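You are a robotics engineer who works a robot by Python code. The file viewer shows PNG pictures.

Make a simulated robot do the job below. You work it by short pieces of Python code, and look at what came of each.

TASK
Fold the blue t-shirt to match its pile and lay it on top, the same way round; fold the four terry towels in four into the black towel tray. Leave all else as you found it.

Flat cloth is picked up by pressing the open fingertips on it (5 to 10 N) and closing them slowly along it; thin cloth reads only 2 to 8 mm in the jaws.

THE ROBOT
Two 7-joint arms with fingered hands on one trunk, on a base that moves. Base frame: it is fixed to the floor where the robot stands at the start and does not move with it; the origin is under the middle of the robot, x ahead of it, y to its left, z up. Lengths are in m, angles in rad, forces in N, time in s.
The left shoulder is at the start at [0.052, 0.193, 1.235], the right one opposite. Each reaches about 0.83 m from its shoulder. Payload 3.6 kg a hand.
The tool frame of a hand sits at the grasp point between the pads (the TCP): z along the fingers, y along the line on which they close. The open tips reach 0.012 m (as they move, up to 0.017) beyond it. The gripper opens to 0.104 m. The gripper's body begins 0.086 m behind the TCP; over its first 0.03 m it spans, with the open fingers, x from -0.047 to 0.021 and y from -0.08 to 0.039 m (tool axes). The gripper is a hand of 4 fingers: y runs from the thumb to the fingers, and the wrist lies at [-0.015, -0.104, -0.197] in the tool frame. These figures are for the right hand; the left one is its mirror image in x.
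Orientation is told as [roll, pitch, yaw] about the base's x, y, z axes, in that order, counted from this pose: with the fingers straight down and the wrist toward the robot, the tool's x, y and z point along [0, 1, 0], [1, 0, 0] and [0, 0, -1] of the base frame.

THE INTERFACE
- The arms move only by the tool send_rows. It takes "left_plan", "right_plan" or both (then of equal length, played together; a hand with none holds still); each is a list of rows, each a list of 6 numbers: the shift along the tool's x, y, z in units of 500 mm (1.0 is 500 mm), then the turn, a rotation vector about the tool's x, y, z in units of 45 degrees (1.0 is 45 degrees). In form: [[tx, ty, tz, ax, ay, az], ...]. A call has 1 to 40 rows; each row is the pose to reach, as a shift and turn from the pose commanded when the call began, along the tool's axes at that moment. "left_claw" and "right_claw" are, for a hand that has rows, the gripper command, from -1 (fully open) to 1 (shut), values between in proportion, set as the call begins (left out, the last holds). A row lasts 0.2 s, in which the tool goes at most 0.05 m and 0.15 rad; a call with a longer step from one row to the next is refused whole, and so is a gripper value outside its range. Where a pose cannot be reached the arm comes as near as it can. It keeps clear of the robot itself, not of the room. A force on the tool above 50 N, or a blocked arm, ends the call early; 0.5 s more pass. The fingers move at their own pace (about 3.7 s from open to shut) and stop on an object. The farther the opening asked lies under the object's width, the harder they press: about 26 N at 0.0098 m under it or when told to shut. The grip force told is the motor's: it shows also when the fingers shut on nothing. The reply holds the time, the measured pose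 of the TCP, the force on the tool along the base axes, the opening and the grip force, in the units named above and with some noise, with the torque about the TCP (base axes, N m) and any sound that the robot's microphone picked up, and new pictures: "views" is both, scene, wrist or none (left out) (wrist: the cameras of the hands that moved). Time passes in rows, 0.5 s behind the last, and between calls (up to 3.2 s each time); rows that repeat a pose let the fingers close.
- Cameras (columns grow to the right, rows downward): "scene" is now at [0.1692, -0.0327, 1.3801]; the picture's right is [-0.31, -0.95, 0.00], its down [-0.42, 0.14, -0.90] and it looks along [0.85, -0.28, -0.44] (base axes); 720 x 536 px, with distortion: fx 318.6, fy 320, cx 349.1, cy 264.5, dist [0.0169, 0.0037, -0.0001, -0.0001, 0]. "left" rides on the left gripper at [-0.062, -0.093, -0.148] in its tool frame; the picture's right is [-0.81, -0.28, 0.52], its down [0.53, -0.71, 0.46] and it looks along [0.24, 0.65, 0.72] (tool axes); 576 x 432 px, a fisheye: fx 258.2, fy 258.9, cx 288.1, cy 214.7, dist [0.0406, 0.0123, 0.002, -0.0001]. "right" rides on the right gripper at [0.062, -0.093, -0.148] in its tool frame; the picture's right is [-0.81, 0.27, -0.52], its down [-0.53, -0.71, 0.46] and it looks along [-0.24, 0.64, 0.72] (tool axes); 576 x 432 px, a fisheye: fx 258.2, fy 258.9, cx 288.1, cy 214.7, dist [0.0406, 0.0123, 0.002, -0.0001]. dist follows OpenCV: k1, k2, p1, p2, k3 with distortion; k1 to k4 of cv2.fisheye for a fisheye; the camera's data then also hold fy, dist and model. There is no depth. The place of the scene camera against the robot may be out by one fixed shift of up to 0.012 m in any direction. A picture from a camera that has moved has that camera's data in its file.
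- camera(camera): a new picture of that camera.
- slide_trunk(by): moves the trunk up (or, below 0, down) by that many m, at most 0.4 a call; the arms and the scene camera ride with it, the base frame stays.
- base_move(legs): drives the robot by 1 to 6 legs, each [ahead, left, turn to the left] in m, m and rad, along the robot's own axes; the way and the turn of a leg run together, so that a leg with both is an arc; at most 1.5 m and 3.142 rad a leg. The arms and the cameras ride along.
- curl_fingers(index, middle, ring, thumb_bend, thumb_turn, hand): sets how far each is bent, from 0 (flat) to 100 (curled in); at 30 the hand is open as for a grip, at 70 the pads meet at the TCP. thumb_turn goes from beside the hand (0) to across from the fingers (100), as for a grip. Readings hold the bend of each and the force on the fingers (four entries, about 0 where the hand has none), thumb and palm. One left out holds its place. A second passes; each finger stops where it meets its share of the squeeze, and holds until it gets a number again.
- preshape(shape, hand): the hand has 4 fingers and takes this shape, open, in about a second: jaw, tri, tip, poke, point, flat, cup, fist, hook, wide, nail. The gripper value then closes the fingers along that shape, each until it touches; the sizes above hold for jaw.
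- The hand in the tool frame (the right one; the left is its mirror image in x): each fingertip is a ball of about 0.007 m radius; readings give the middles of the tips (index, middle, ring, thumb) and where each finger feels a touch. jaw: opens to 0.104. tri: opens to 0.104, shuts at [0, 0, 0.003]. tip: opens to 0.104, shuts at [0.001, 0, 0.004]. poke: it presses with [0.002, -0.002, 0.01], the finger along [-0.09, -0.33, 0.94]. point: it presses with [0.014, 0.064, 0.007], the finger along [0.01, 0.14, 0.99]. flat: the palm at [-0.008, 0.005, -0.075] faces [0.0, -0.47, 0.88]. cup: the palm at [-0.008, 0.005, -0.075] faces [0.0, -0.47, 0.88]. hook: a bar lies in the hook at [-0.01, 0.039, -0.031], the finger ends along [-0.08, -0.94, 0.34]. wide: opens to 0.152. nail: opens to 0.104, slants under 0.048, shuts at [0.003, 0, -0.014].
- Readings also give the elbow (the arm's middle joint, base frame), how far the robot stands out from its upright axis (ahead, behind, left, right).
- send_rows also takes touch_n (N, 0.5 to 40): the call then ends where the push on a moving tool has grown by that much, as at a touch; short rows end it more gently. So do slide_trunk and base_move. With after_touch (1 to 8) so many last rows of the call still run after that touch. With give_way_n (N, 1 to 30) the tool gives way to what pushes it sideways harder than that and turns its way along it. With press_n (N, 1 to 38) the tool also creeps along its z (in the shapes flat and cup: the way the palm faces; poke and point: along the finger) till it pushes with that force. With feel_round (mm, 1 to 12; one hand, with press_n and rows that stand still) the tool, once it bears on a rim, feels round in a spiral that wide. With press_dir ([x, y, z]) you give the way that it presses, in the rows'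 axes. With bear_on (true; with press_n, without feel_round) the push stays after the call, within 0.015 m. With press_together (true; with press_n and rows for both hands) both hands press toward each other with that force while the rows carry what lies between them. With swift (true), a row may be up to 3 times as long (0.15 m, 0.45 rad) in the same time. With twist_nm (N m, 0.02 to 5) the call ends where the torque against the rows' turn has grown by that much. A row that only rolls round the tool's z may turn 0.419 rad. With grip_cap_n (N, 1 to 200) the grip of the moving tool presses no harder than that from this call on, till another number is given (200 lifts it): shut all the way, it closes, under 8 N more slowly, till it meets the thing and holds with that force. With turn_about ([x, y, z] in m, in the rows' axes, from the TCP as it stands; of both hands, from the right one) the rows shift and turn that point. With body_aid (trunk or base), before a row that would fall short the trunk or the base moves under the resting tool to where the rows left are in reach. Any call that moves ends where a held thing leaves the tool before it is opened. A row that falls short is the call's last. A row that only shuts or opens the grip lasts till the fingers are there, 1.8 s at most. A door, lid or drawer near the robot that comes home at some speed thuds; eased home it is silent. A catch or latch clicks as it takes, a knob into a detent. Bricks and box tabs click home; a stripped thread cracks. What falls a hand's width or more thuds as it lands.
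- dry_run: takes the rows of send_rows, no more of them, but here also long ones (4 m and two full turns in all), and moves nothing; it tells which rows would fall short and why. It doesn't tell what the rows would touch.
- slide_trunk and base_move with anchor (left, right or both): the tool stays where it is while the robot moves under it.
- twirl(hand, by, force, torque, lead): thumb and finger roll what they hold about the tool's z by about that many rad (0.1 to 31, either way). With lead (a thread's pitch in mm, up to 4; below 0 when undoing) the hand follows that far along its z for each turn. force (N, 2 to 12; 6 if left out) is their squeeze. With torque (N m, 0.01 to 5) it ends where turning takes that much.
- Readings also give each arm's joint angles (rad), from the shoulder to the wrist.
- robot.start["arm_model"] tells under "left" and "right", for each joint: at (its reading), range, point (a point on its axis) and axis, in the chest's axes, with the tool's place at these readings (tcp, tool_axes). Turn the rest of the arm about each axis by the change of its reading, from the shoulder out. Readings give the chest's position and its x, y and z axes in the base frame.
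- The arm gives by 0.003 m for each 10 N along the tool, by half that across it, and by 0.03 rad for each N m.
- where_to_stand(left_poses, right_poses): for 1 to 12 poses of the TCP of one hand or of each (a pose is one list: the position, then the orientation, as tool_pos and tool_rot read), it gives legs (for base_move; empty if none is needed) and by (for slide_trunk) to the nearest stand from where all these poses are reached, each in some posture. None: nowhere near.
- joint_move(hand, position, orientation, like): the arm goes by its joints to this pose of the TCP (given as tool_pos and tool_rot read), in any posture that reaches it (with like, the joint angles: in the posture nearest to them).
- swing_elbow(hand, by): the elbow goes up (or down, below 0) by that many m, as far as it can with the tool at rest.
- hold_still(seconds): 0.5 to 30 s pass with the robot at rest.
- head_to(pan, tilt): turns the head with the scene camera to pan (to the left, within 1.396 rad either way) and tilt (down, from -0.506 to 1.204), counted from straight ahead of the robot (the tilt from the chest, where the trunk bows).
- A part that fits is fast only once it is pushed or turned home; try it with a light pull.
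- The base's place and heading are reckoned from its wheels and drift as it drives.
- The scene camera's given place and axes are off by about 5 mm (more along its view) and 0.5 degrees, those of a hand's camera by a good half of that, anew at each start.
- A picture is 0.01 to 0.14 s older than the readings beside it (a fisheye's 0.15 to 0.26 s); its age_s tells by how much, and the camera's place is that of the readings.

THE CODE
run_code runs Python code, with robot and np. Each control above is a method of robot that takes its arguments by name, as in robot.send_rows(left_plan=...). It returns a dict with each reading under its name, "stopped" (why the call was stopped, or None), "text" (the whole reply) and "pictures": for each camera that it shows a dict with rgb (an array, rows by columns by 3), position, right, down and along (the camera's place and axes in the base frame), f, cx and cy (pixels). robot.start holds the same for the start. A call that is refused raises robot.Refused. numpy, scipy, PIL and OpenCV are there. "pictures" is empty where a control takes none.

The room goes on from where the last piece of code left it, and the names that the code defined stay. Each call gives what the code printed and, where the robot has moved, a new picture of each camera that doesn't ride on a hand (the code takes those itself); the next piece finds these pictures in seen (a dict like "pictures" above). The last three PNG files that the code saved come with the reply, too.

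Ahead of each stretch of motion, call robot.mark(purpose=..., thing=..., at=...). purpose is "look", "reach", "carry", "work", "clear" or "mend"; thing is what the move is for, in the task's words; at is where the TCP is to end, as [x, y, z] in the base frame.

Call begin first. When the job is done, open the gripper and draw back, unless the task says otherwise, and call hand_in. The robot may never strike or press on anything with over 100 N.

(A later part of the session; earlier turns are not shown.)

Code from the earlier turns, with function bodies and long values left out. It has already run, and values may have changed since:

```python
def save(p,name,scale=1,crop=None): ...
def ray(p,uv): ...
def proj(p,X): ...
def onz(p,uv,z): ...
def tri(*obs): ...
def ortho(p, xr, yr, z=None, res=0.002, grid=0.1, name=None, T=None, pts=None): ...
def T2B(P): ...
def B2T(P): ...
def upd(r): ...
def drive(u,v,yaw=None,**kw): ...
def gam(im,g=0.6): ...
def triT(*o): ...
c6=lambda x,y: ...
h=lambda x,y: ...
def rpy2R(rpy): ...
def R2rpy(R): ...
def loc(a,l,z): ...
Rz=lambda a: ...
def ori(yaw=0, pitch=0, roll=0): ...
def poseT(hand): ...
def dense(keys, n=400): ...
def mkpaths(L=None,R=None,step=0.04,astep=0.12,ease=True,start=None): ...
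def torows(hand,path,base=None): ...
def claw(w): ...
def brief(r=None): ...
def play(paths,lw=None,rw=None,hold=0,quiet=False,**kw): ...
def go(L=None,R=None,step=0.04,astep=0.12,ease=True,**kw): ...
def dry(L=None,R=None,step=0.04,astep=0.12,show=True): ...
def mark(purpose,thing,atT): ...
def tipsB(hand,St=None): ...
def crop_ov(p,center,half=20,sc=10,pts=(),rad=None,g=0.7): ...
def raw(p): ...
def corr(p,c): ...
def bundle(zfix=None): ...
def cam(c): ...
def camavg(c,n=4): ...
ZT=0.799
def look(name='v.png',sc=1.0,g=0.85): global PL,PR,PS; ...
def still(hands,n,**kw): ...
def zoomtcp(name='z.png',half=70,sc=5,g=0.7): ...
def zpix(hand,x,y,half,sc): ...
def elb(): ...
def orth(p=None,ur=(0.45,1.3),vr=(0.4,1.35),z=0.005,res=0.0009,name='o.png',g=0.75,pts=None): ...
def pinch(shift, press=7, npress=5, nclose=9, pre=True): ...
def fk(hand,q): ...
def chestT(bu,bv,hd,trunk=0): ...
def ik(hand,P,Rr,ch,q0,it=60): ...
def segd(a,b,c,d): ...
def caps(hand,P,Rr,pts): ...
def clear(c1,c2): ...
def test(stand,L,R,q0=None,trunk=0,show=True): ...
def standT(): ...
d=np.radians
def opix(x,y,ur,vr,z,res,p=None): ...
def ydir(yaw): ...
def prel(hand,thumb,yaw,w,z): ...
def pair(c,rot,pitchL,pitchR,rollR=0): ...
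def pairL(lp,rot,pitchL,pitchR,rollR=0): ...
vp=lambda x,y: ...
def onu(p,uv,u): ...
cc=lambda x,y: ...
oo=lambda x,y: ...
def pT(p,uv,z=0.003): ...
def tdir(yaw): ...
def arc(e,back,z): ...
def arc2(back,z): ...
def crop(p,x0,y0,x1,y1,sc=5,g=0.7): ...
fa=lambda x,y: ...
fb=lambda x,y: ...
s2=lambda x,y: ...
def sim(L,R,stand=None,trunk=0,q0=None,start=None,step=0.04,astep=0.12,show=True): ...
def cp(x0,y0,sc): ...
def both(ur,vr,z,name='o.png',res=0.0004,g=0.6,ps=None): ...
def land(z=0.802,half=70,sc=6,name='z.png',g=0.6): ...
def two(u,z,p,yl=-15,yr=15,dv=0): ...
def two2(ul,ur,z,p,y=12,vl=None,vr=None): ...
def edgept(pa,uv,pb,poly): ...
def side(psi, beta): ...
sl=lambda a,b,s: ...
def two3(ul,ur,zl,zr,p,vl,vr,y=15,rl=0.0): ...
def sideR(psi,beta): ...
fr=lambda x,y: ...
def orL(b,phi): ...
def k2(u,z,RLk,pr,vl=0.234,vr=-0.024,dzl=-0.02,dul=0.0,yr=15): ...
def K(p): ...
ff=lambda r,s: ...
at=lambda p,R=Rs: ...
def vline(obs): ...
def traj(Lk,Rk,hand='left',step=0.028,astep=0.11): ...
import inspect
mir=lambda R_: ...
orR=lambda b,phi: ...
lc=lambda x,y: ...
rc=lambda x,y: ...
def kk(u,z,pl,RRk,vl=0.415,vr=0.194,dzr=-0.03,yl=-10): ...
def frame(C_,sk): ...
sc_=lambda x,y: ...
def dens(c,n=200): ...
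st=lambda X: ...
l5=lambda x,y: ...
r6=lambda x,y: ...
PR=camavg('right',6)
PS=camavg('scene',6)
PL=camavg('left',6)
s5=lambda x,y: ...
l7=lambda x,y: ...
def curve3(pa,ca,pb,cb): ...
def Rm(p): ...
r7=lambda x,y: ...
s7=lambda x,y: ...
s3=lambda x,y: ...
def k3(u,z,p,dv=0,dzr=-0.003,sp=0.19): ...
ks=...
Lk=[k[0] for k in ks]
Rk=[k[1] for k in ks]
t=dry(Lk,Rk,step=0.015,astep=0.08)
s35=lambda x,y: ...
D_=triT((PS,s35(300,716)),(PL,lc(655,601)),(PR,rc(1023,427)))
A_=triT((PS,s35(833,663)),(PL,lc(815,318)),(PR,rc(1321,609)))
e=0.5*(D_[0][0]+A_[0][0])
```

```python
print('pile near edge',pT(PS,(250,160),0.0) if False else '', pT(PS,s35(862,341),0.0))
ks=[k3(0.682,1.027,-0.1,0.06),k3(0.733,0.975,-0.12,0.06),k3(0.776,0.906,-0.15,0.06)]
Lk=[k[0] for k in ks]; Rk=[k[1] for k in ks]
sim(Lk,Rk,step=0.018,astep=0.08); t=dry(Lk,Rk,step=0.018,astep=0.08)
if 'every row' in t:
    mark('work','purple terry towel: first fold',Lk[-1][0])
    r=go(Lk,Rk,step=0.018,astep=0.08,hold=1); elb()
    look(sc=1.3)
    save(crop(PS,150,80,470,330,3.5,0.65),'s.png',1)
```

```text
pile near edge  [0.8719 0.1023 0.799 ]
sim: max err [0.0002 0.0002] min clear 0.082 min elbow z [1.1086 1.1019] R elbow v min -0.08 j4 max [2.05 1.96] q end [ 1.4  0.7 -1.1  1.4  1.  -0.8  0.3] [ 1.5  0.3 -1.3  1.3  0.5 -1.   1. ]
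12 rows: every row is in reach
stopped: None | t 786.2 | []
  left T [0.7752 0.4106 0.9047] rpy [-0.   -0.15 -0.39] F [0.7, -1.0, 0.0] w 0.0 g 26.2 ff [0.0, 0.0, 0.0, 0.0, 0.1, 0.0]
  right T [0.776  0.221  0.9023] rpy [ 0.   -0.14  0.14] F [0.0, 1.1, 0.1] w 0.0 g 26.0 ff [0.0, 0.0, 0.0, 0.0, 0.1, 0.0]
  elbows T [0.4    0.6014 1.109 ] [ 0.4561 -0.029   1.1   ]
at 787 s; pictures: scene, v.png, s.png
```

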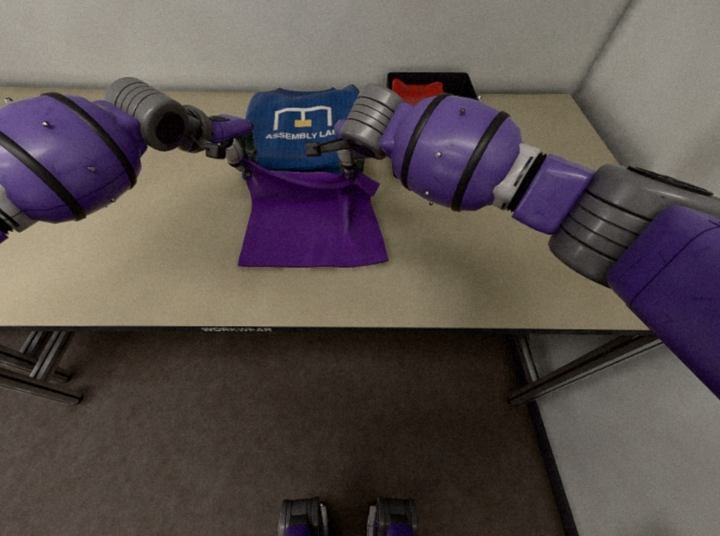

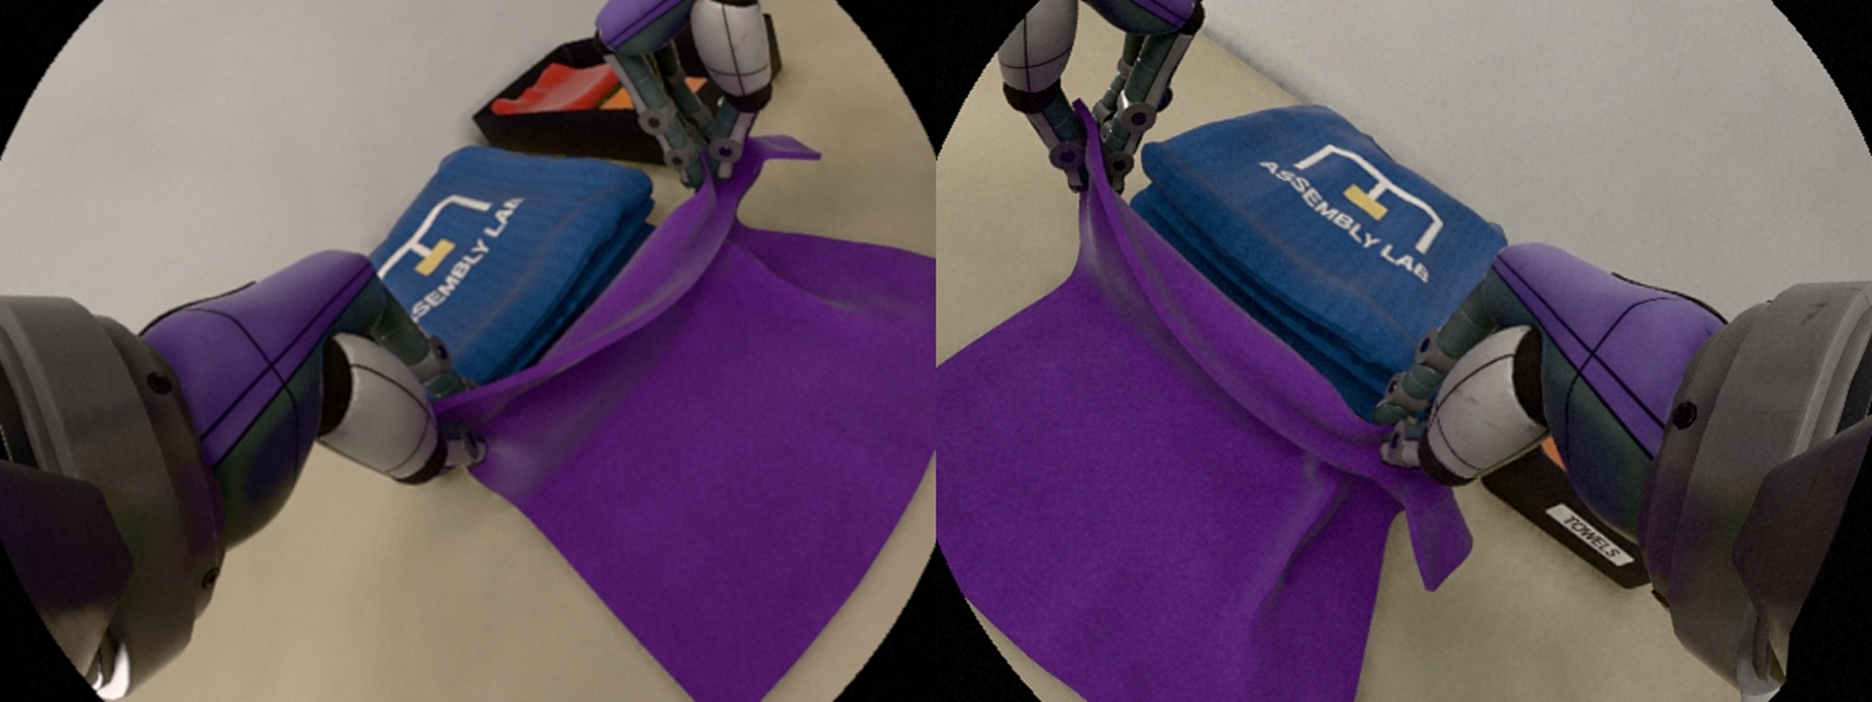

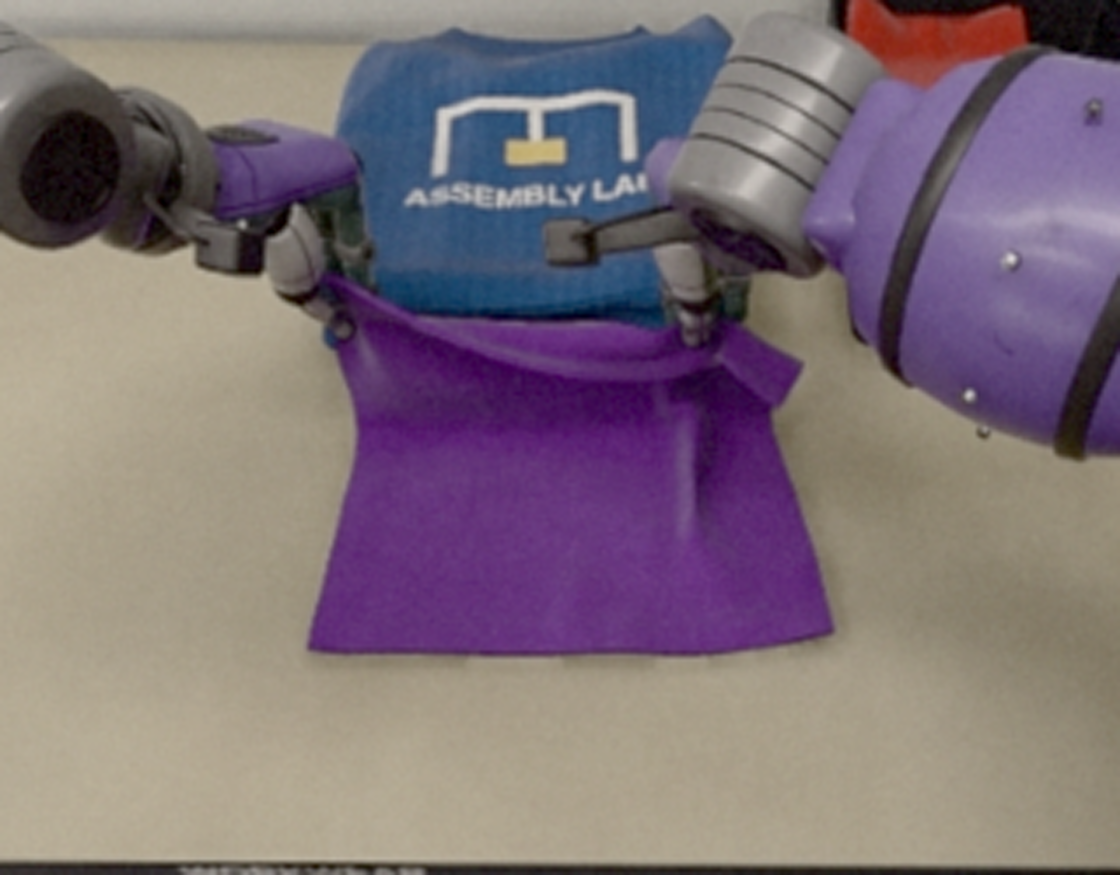

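```python
D_=pT(PS,s35(308,651),0.002); A_=pT(PS,s35(834,631),0.002); M_=pT(PS,s35(700,655),0.002); print(D_,M_,A_,pT(PS,s35(357,440),0.004),pT(PS,s35(778,440),0.004))
eL=D_[0]; eR=0.5*(A_[0]+M_[0]); vc=0.5*(D_[1]+A_[1])
vl=vc+0.124; vr=vl-0.191; print(eL,eR,vl,vr)
Lk=[((eL+0.135,vl+0.002,0.916),ori(d(-22),-0.25)),((eL+0.09,vl+0.001,0.90),ori(d(-21),-0.33)),((eL+0.056,vl,0.867),ori(d(-20),-0.42)),((eL+0.032,vl,0.835),ori(d(-19),-0.5))]
Rk=[((eR+0.133,vr+0.002,0.912),ori(d(8),-0.17)),((eR+0.094,vr+0.001,0.896),ori(d(8),-0.2)),((eR+0.064,vr,0.865),ori(d(7),-0.23)),((eR+0.043,vr,0.835),ori(d(6),-0.25))]
sim(Lk,Rk,step=0.018,astep=0.08); t=dry(Lk,Rk,step=0.018,astep=0.08)
if 'every row' in t:
    mark('work','purple terry towel: first fold',Lk[-1][0])
    r=go(Lk,Rk,step=0.018,astep=0.08,hold=1); elb()
    look(sc=1.3)
    save(crop(PS,150,100,470,350,3.5,0.65),'s.png',1)
```

```text
[0.6169 0.4357 0.801 ] [0.6128 0.2164 0.801 ] [0.6286 0.1401 0.801 ] [0.7767 0.4337 0.803 ] [0.7754 0.1651 0.803 ]
0.6168765769031057 0.6207379881334972 0.41190194925520796 0.22090194925520795
sim: max err [0.     0.0001] min clear 0.088 min elbow z [1.0293 1.0378] R elbow v min -0.07 j4 max [1.87 1.72] q end [ 0.5  0.9 -0.7  1.9 -0.1 -0.4  1. ] [ 1.2  0.4 -1.4  1.7  0.  -1.2  1.3]
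11 rows: every row is in reach
stopped: None | t 789.3 | []
  left T [0.6486 0.4115 0.8356] rpy [ 0.   -0.5  -0.33] F [0.6, -1.4, 0.7] w 0.0 g 25.9 ff [0.1, 0.0, 0.0, 0.0, 0.0, 0.0]
  right T [0.6636 0.2212 0.8347] rpy [-0.   -0.25  0.1 ] F [0.2, 1.1, 0.1] w 0.0 g 26.1 ff [0.0, 0.0, 0.1, 0.0, 0.0, 0.0]
  elbows T [0.2429 0.6413 1.025 ] [ 0.4015 -0.0719  1.038 ]
at 789 s; pictures: scene, v.png, s.png
```

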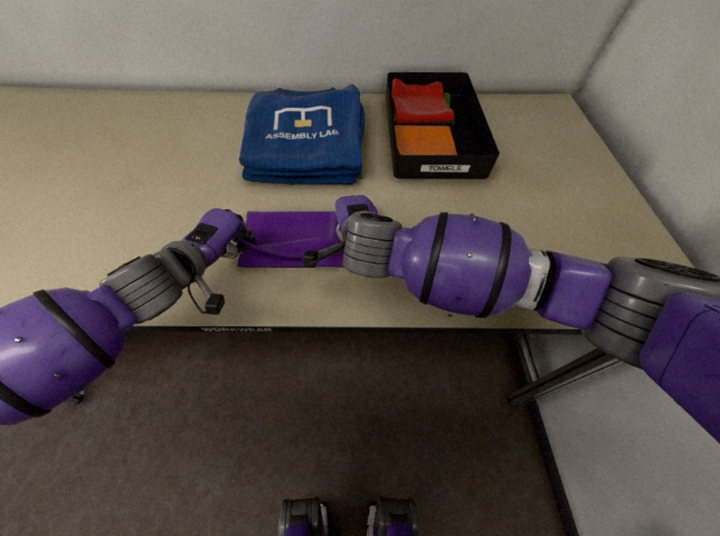

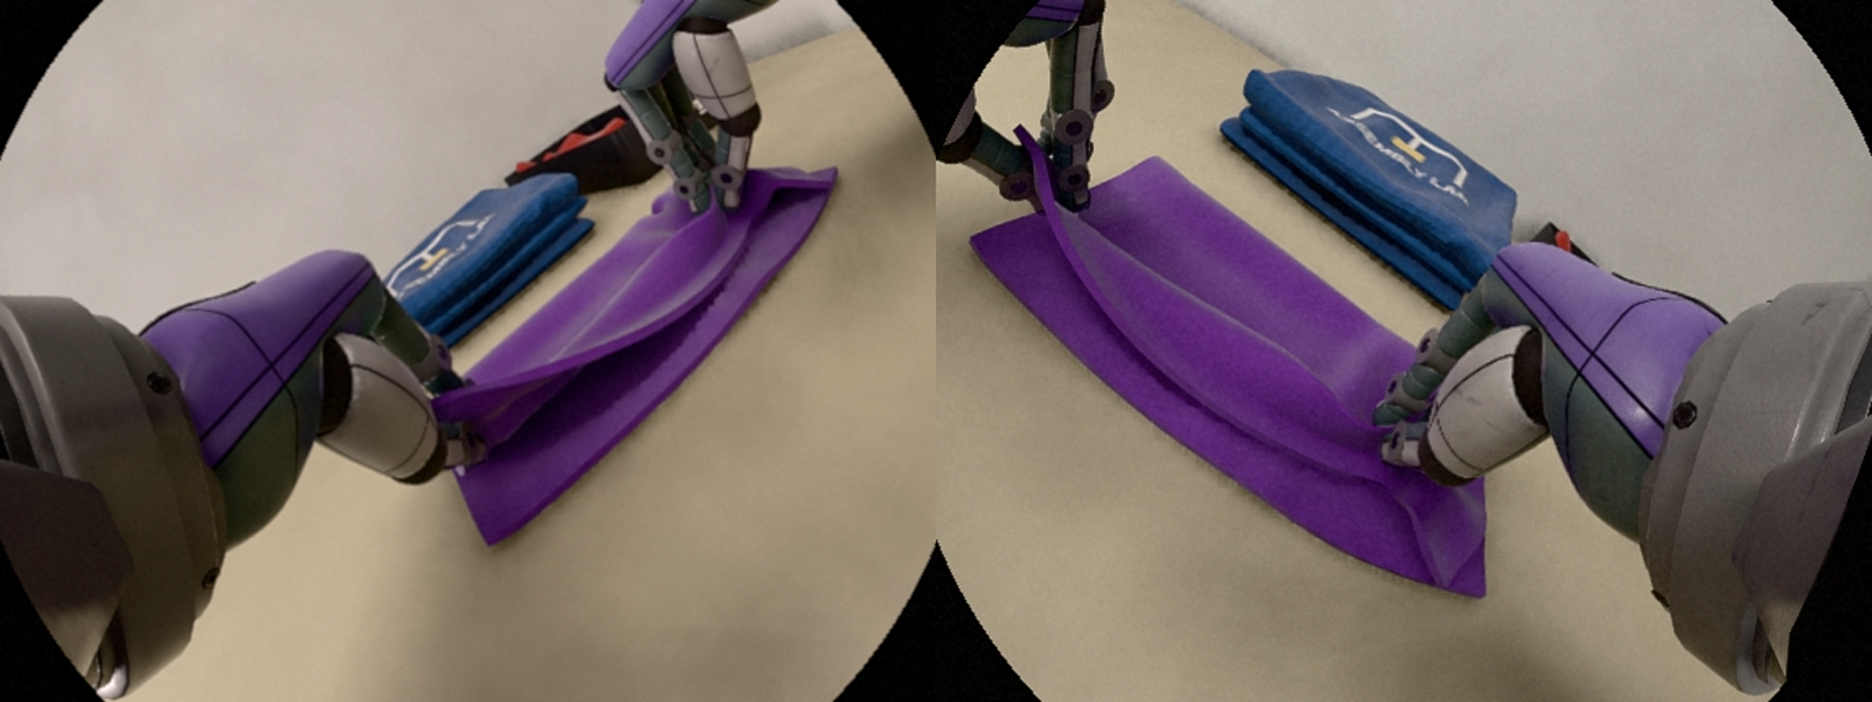

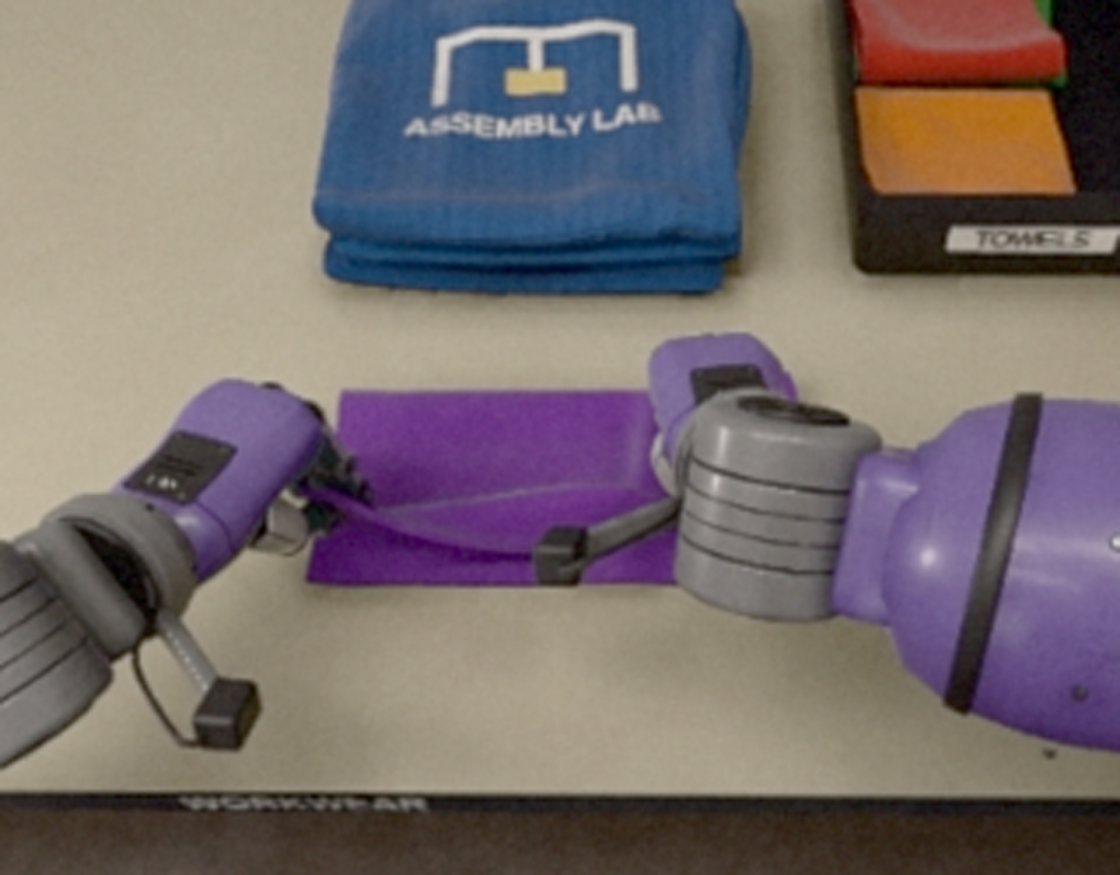

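```python
Pl,Rl=poseT('left'); Pr,Rr_=poseT('right')
Lk=[(Pl+[0.002,0.028,0.003],Rl),(Pl+[0.0,0.05,0.035],ori(d(-24),-0.45)),((0.62,0.475,0.95),ori(d(-32),-0.37)),((0.585,0.475,1.02),ori(d(-40),-0.3))]
Rk=[(Pr+[-0.003,0,0.022],Rr_),(Pr+[0.004,-0.005,0.045],ori(d(25),-0.2)),((0.685,0.2,0.88),ori(d(58),-0.1)),((0.695,0.19,0.865),ori(d(88),-0.025))]
sim(Lk,Rk,step=0.025,astep=0.12); t=dry(Lk,Rk,step=0.025,astep=0.12)
if 'every row' in t:
    mark('clear','purple terry towel',Lk[-1][0])
    r=still(('left','right'),6,left_claw=claw(0.04),right_claw=claw(0.052))
    r=go(Lk,Rk,step=0.025,astep=0.12,hold=1); elb()
    look(sc=1.3)
    save(crop(PS,150,100,470,350,3.5,0.65),'s.png',1)
```

```text
sim: max err [0.0002 0.0001] min clear 0.111 min elbow z [1.031  1.0414] R elbow v min -0.13 j4 max [2.14 1.81] q end [ 1.5  1.5 -1.3  2.1  1.6 -0.5 -0.2] [ 1.6  0.4 -1.6  1.   2.  -1.  -1.2]
15 rows: every row is in reach
stopped: None | t 791.5 | []
  left T [0.6488 0.4118 0.8357] rpy [ 0.   -0.5  -0.33] F [-0.1, -0.5, 0.6] w 0.041 g 0.1 ff [0.0, 0.0, 0.1, 0.0, 0.0, 0.0]
  right T [0.6635 0.2212 0.8347] rpy [-0.   -0.25  0.1 ] F [0.4, 0.3, 0.0] w 0.0522 g 0.0 ff [0.1, 0.0, 0.0, 0.0, 0.1, 0.1]
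stopped: None | t 795.0 | []
  left T [0.5838 0.4754 1.0192] rpy [ 0.   -0.31 -0.7 ] F [0.4, 0.2, 0.4] w 0.041 g 0.0 ff [0.1, 0.1, 0.0, 0.0, 0.0, 0.1]
  right T [0.695  0.1904 0.8644] rpy [ 0.   -0.03  1.54] F [0.3, 0.6, 0.2] w 0.0522 g 0.0 ff [0.0, 0.1, 0.1, 0.1, 0.1, 0.0]
  elbows T [0.2206 0.7254 1.223 ] [ 0.4609 -0.0563  1.129 ]
at 795 s; pictures: scene, v.png, s.png
```

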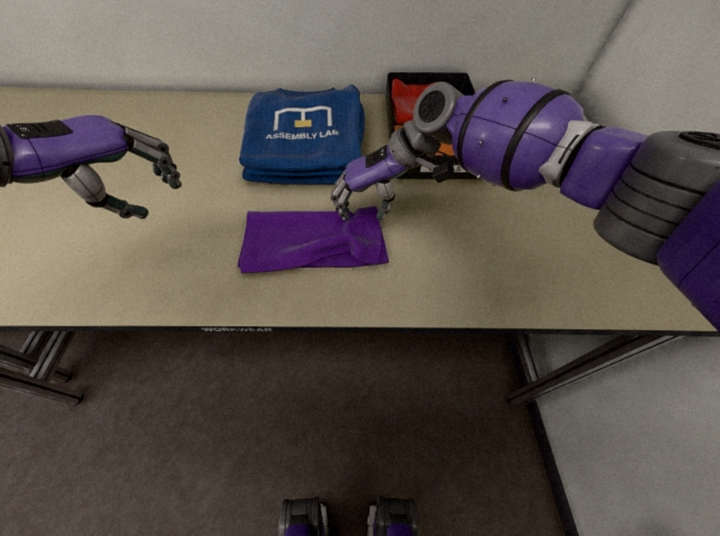

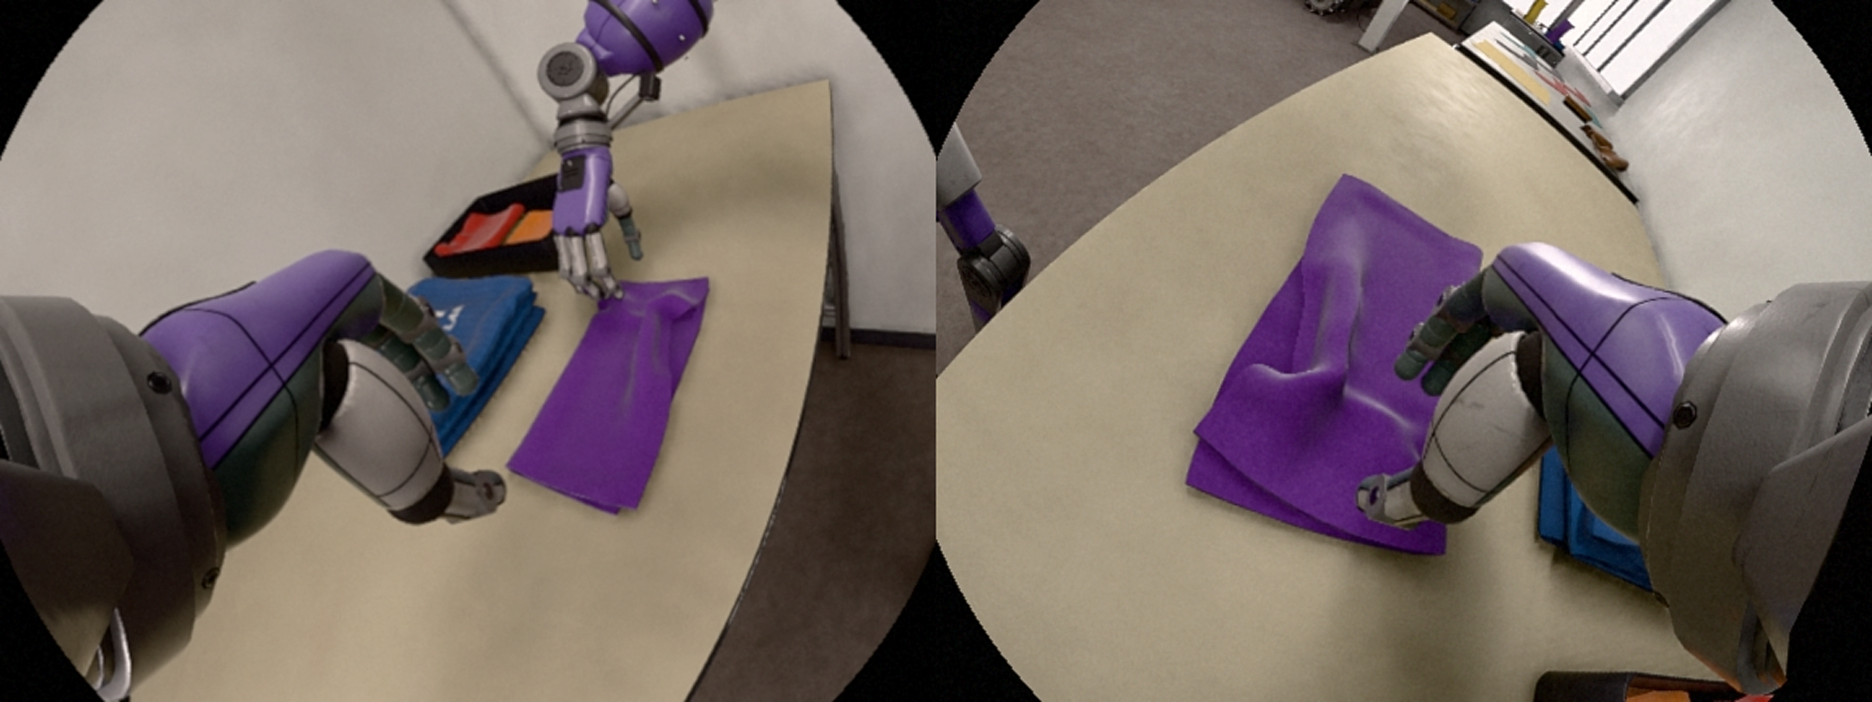

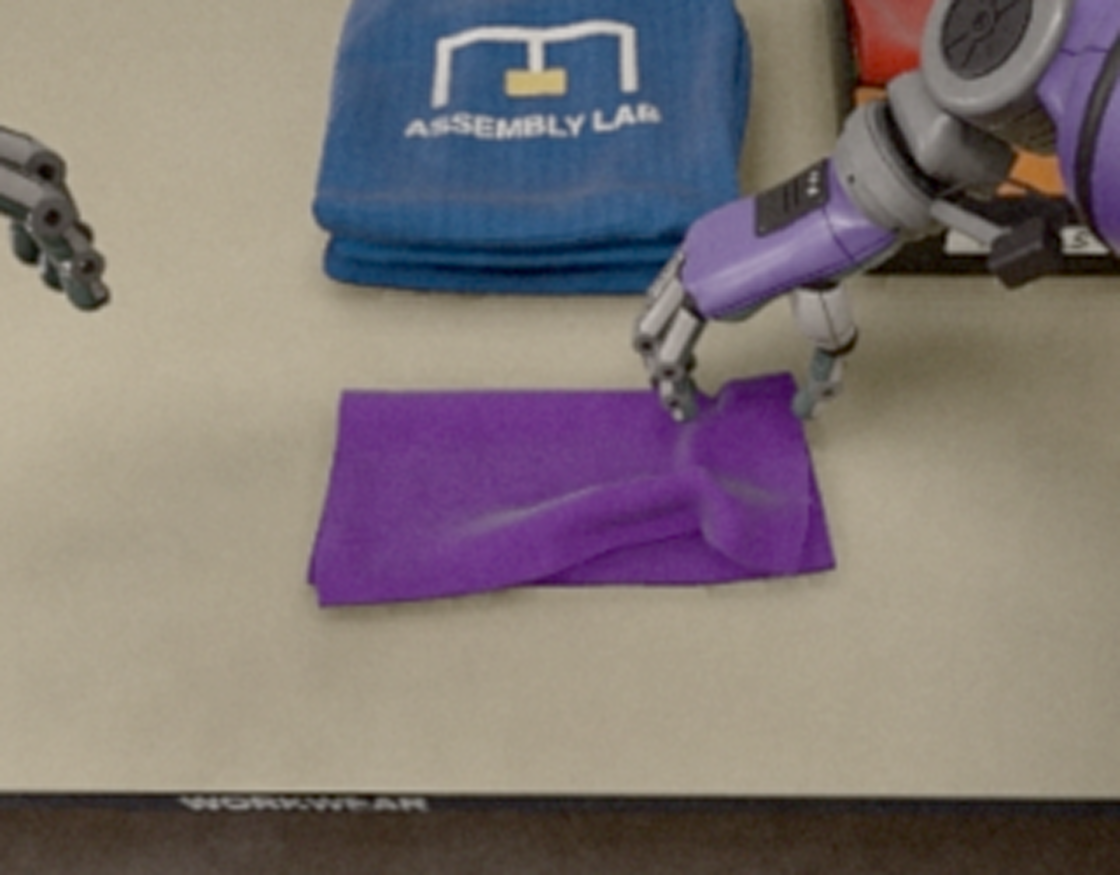

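```python
PS=camavg('scene',6); PR=camavg('right',4); PL=camavg('left',4)
both((0.58,0.80),(0.11,0.33),ZT+0.012,res=0.0003,ps=(PS,PR),g=0.55)
import os; os.remove('_t.png')
save(crop(PR,140,130,350,360,5,0.5),'z.png',1)
```

```text
at 795 s; pictures: o.png, z.png
```

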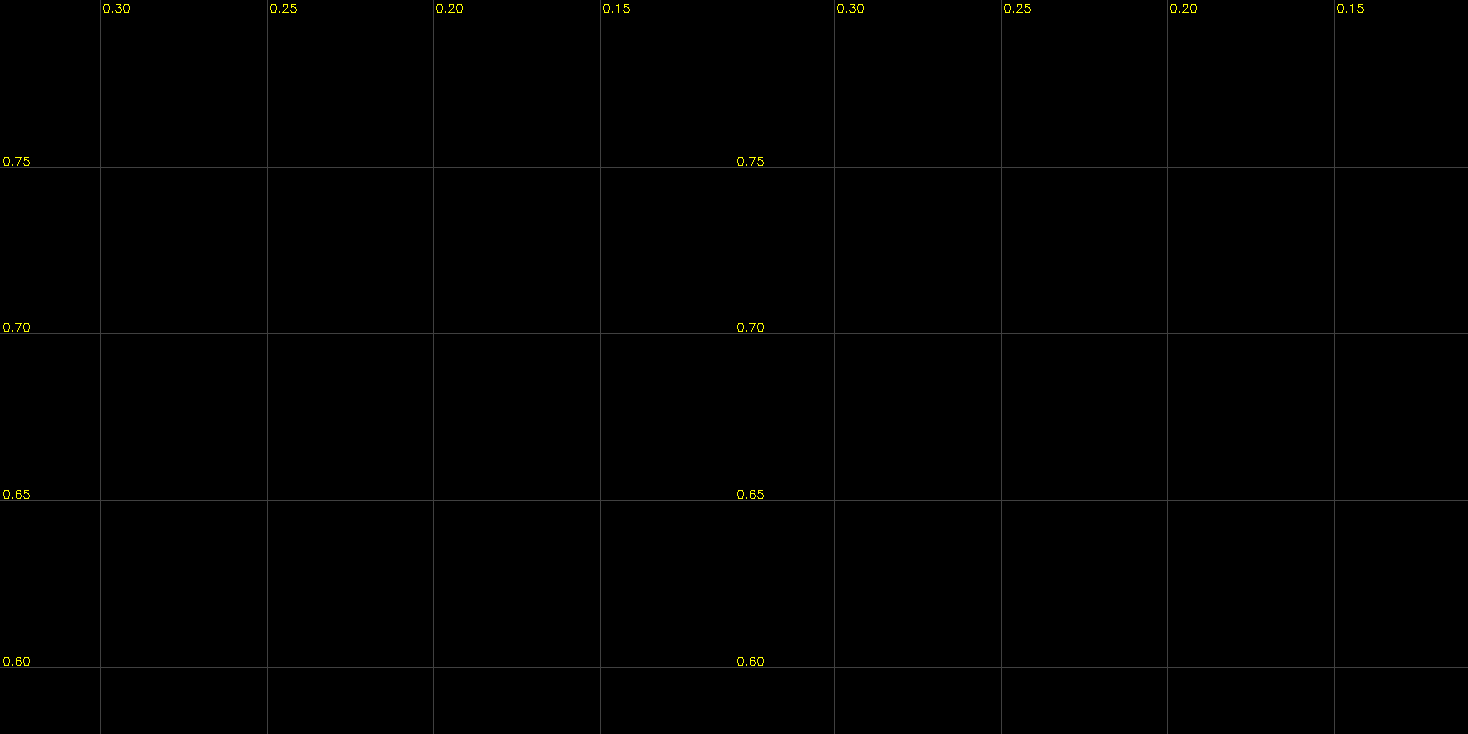

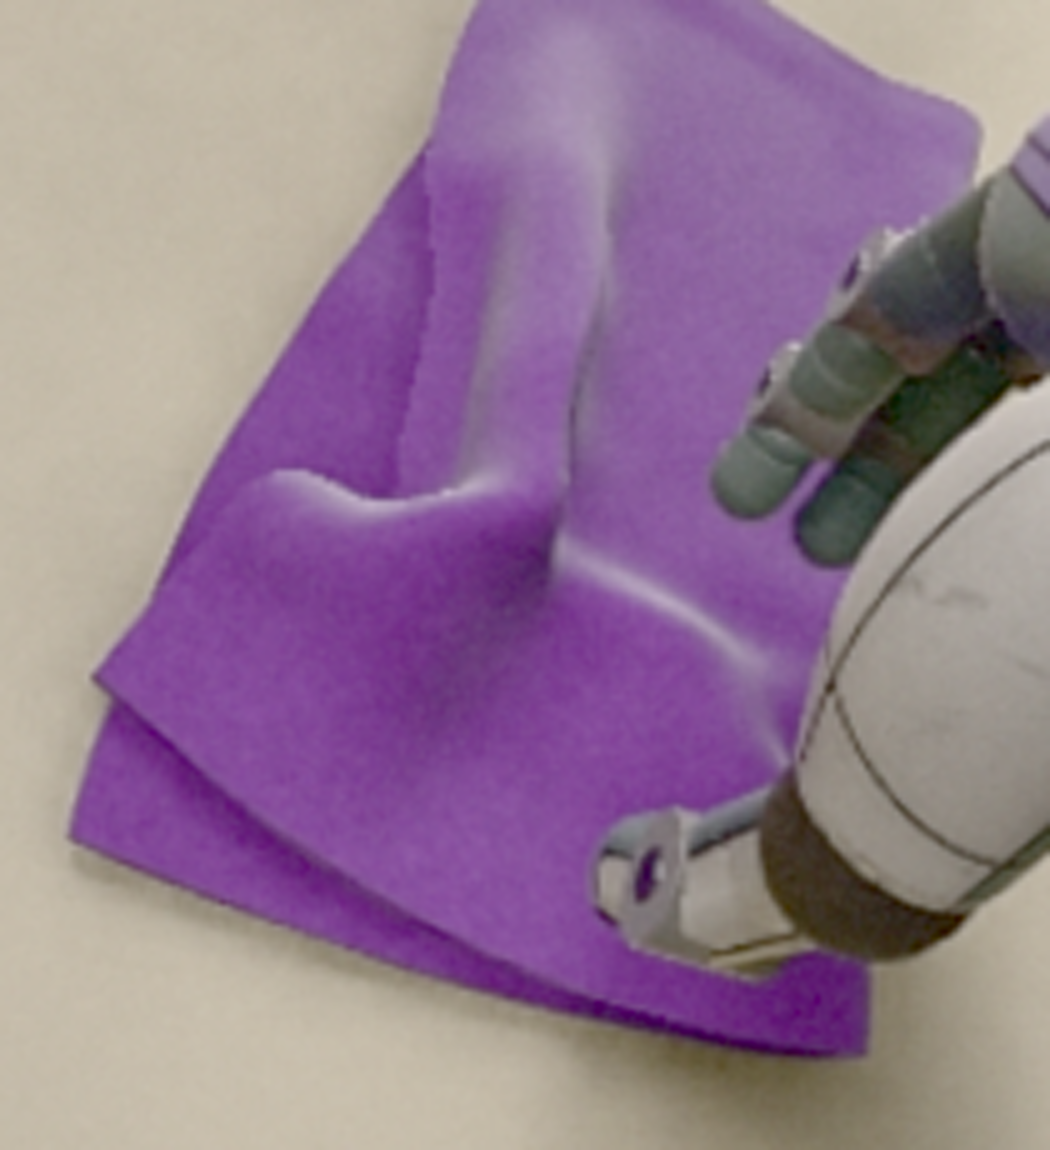

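```python
both((0.58,0.80),(0.11,0.45),0.012,res=0.0004,ps=(PS,PR),g=0.55)
os.remove('_t.png')
r5=lambda x,y:(140+x/5,130+y/5)
for n,p,hh in [('A',(70,838),0.002),('B',(95,680),0.01),('lowedge',(400,970),0.002),('upedge',(400,915),0.01),('fold',(866,1052),0.012),('junction',(555,540),0.025),('ridge',(680,600),0.018),('arch',(290,472),0.03),('edge',(400,470),0.01)]:
    print(n,np.round(pT(PR,r5(*p),hh),3))
```

```text
A [0.625 0.142 0.801]
B [0.617 0.164 0.809]
lowedge [0.682 0.147 0.801]
upedge [0.676 0.153 0.809]
fold [0.767 0.163 0.811]
junction [0.673 0.221 0.824]
ridge [0.702 0.228 0.817]
arch [0.628 0.203 0.829]
edge [0.645 0.227 0.809]
at 795 s; pictures: o.png
```

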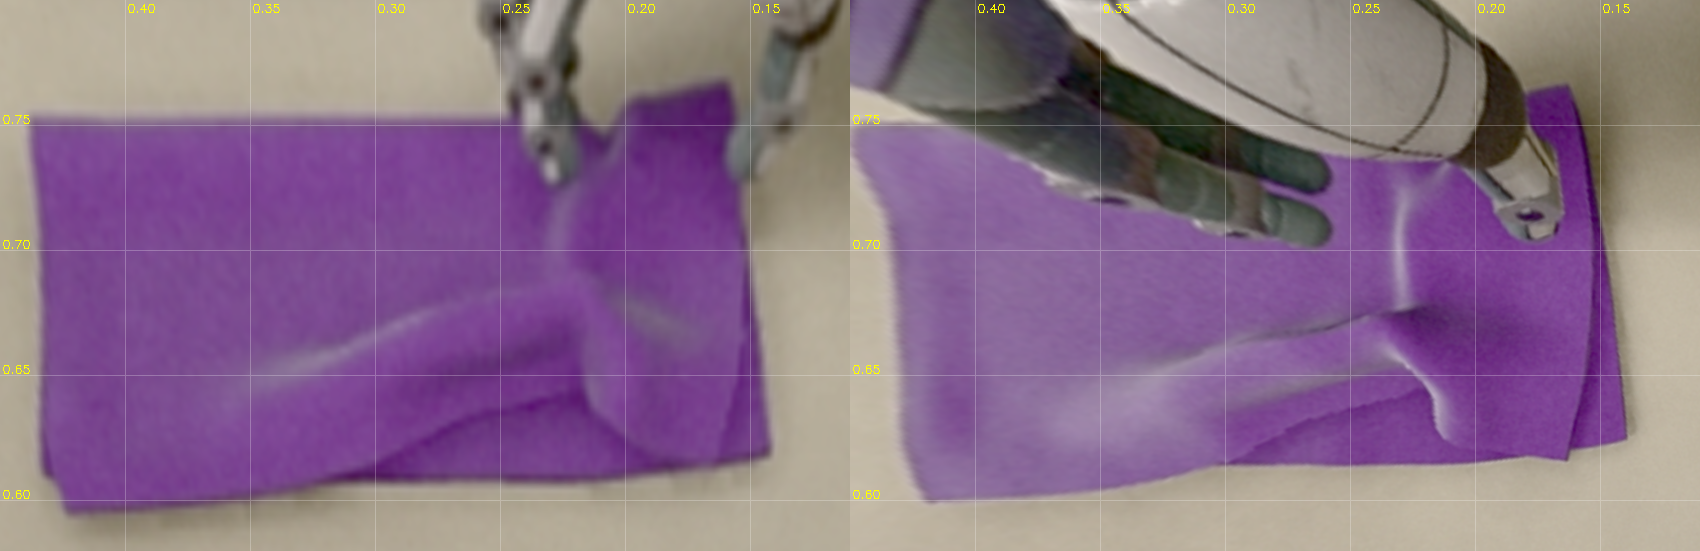

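```python
Rq=ori(d(88),0.15,0)
Rk=[((0.703,0.201,0.846),ori(d(88),0.1,0)),((0.70,0.205,0.830),Rq),((0.675,0.205,0.828),Rq),((0.645,0.203,0.828),Rq),((0.637,0.19,0.828),Rq),((0.638,0.16,0.828),Rq),((0.638,0.135,0.829),Rq),((0.655,0.14,0.858),ori(d(88),0.08,0))]
t=dry(None,Rk,step=0.014,astep=0.08)
if 'every row' in t:
    mark('work','purple terry towel: smooth the top layer',Rk[-2][0])
    r=go(None,Rk,step=0.014,astep=0.08,hold=1)
    look(sc=1.3)
    both((0.58,0.80),(0.11,0.45),0.012,res=0.0004,ps=(PS,PR),g=0.55); os.remove('_t.png')
```

```text
16 rows: every row is in reach
stopped: None | t 798.7 | []
  left T [0.584  0.4753 1.019 ] rpy [ 0.   -0.31 -0.7 ] F [0.3, 0.0, 0.6] w 0.041 g 0.1 ff [0.0, 0.1, 0.0, 0.0, 0.0, 0.1]
  right T [0.6553 0.1388 0.8582] rpy [-0.    0.08  1.54] F [0.4, 0.2, -0.1] w 0.0522 g 0.0 ff [0.0, 0.0, 0.0, 0.0, 0.0, 0.1]
at 799 s; pictures: scene, v.png, o.png
```

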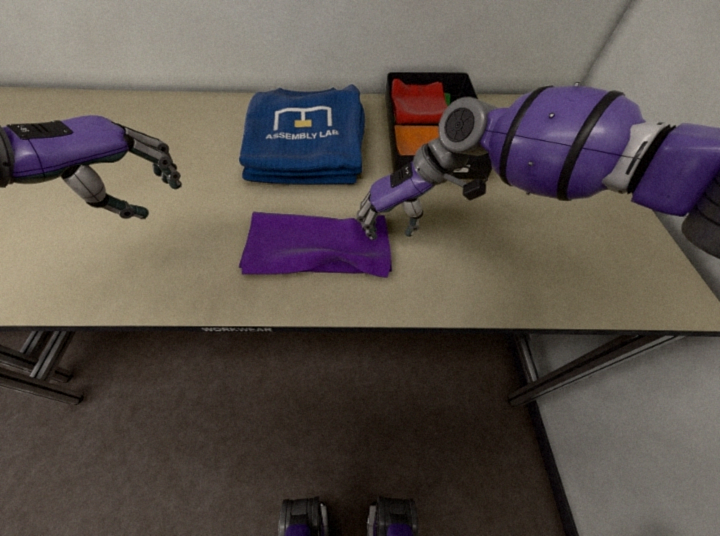

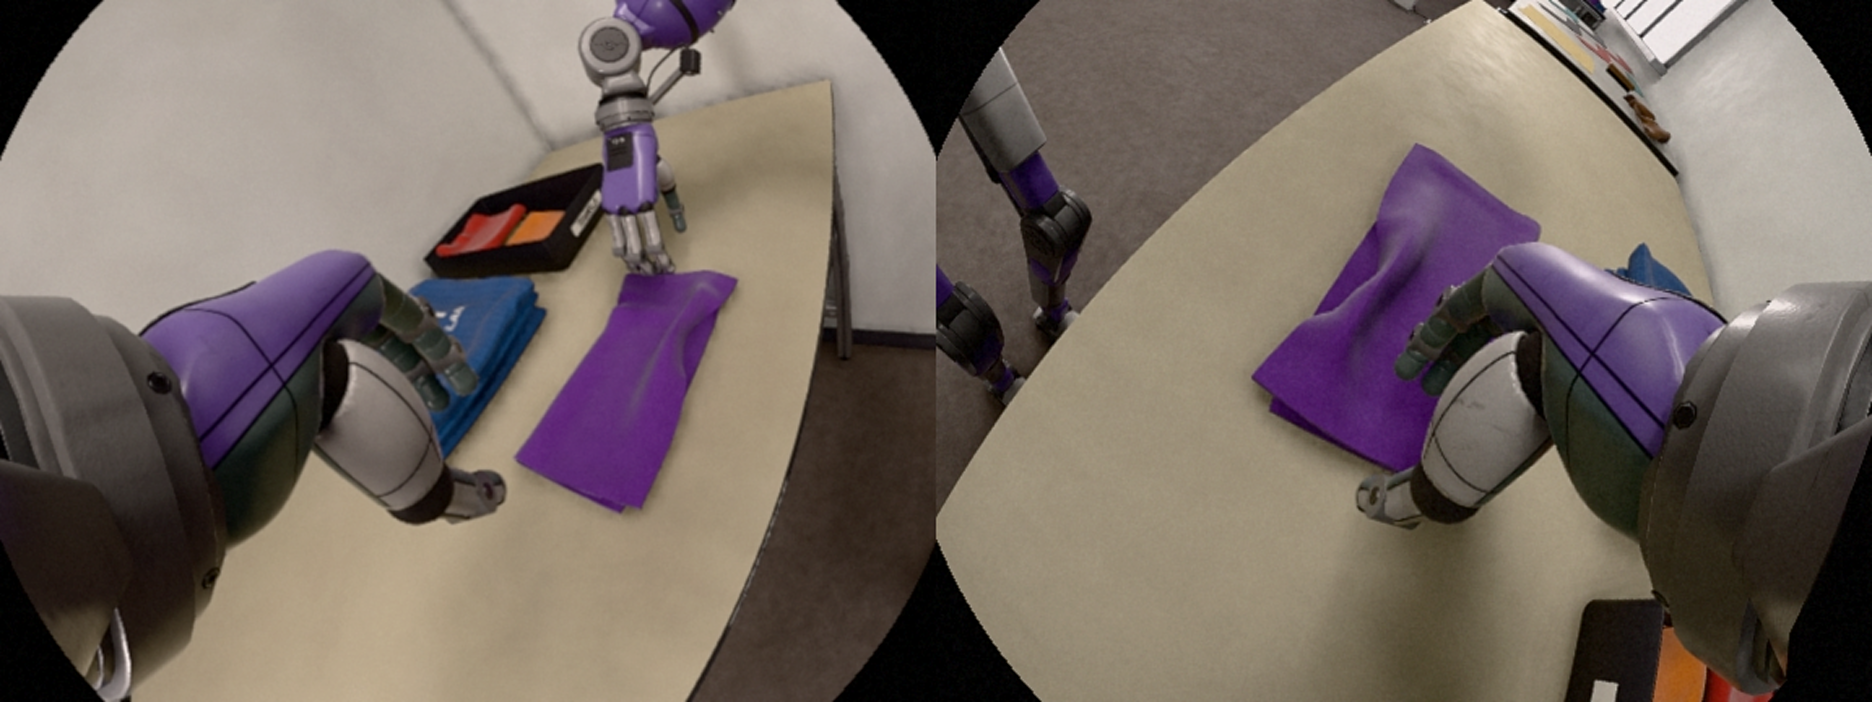

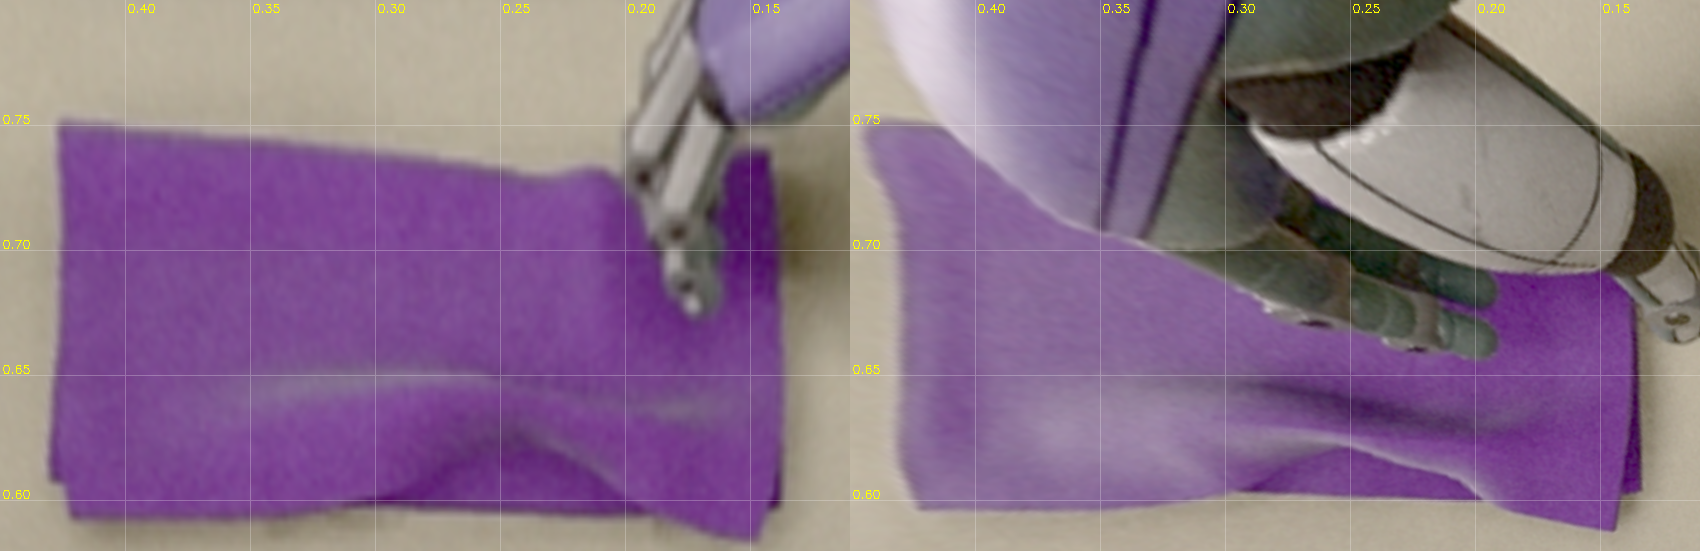

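```python
Rq=ori(d(88),-0.025,0)
Rk=[((0.664,0.172,0.848),ori(d(88),0.02,0)),((0.669,0.1835,0.829),Rq)]
mark('reach','purple terry towel: end of the strip',(0.669,0.1835,0.817))
r=go(None,Rk,step=0.015,astep=0.08,hold=1)
look(sc=1.3)
save(crop(PR,150,200,350,400,5,0.5),'z.png',1)
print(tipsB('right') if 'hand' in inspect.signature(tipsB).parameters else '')
```

```text
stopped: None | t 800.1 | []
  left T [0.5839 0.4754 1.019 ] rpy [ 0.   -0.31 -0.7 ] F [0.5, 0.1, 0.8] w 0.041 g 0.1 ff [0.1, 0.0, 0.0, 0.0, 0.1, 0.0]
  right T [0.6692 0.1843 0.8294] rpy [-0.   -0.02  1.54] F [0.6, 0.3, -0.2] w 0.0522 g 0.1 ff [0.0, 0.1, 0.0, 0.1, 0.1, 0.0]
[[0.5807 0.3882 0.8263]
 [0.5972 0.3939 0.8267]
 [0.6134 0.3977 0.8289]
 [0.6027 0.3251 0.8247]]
at 800 s; pictures: scene, v.png, z.png
```

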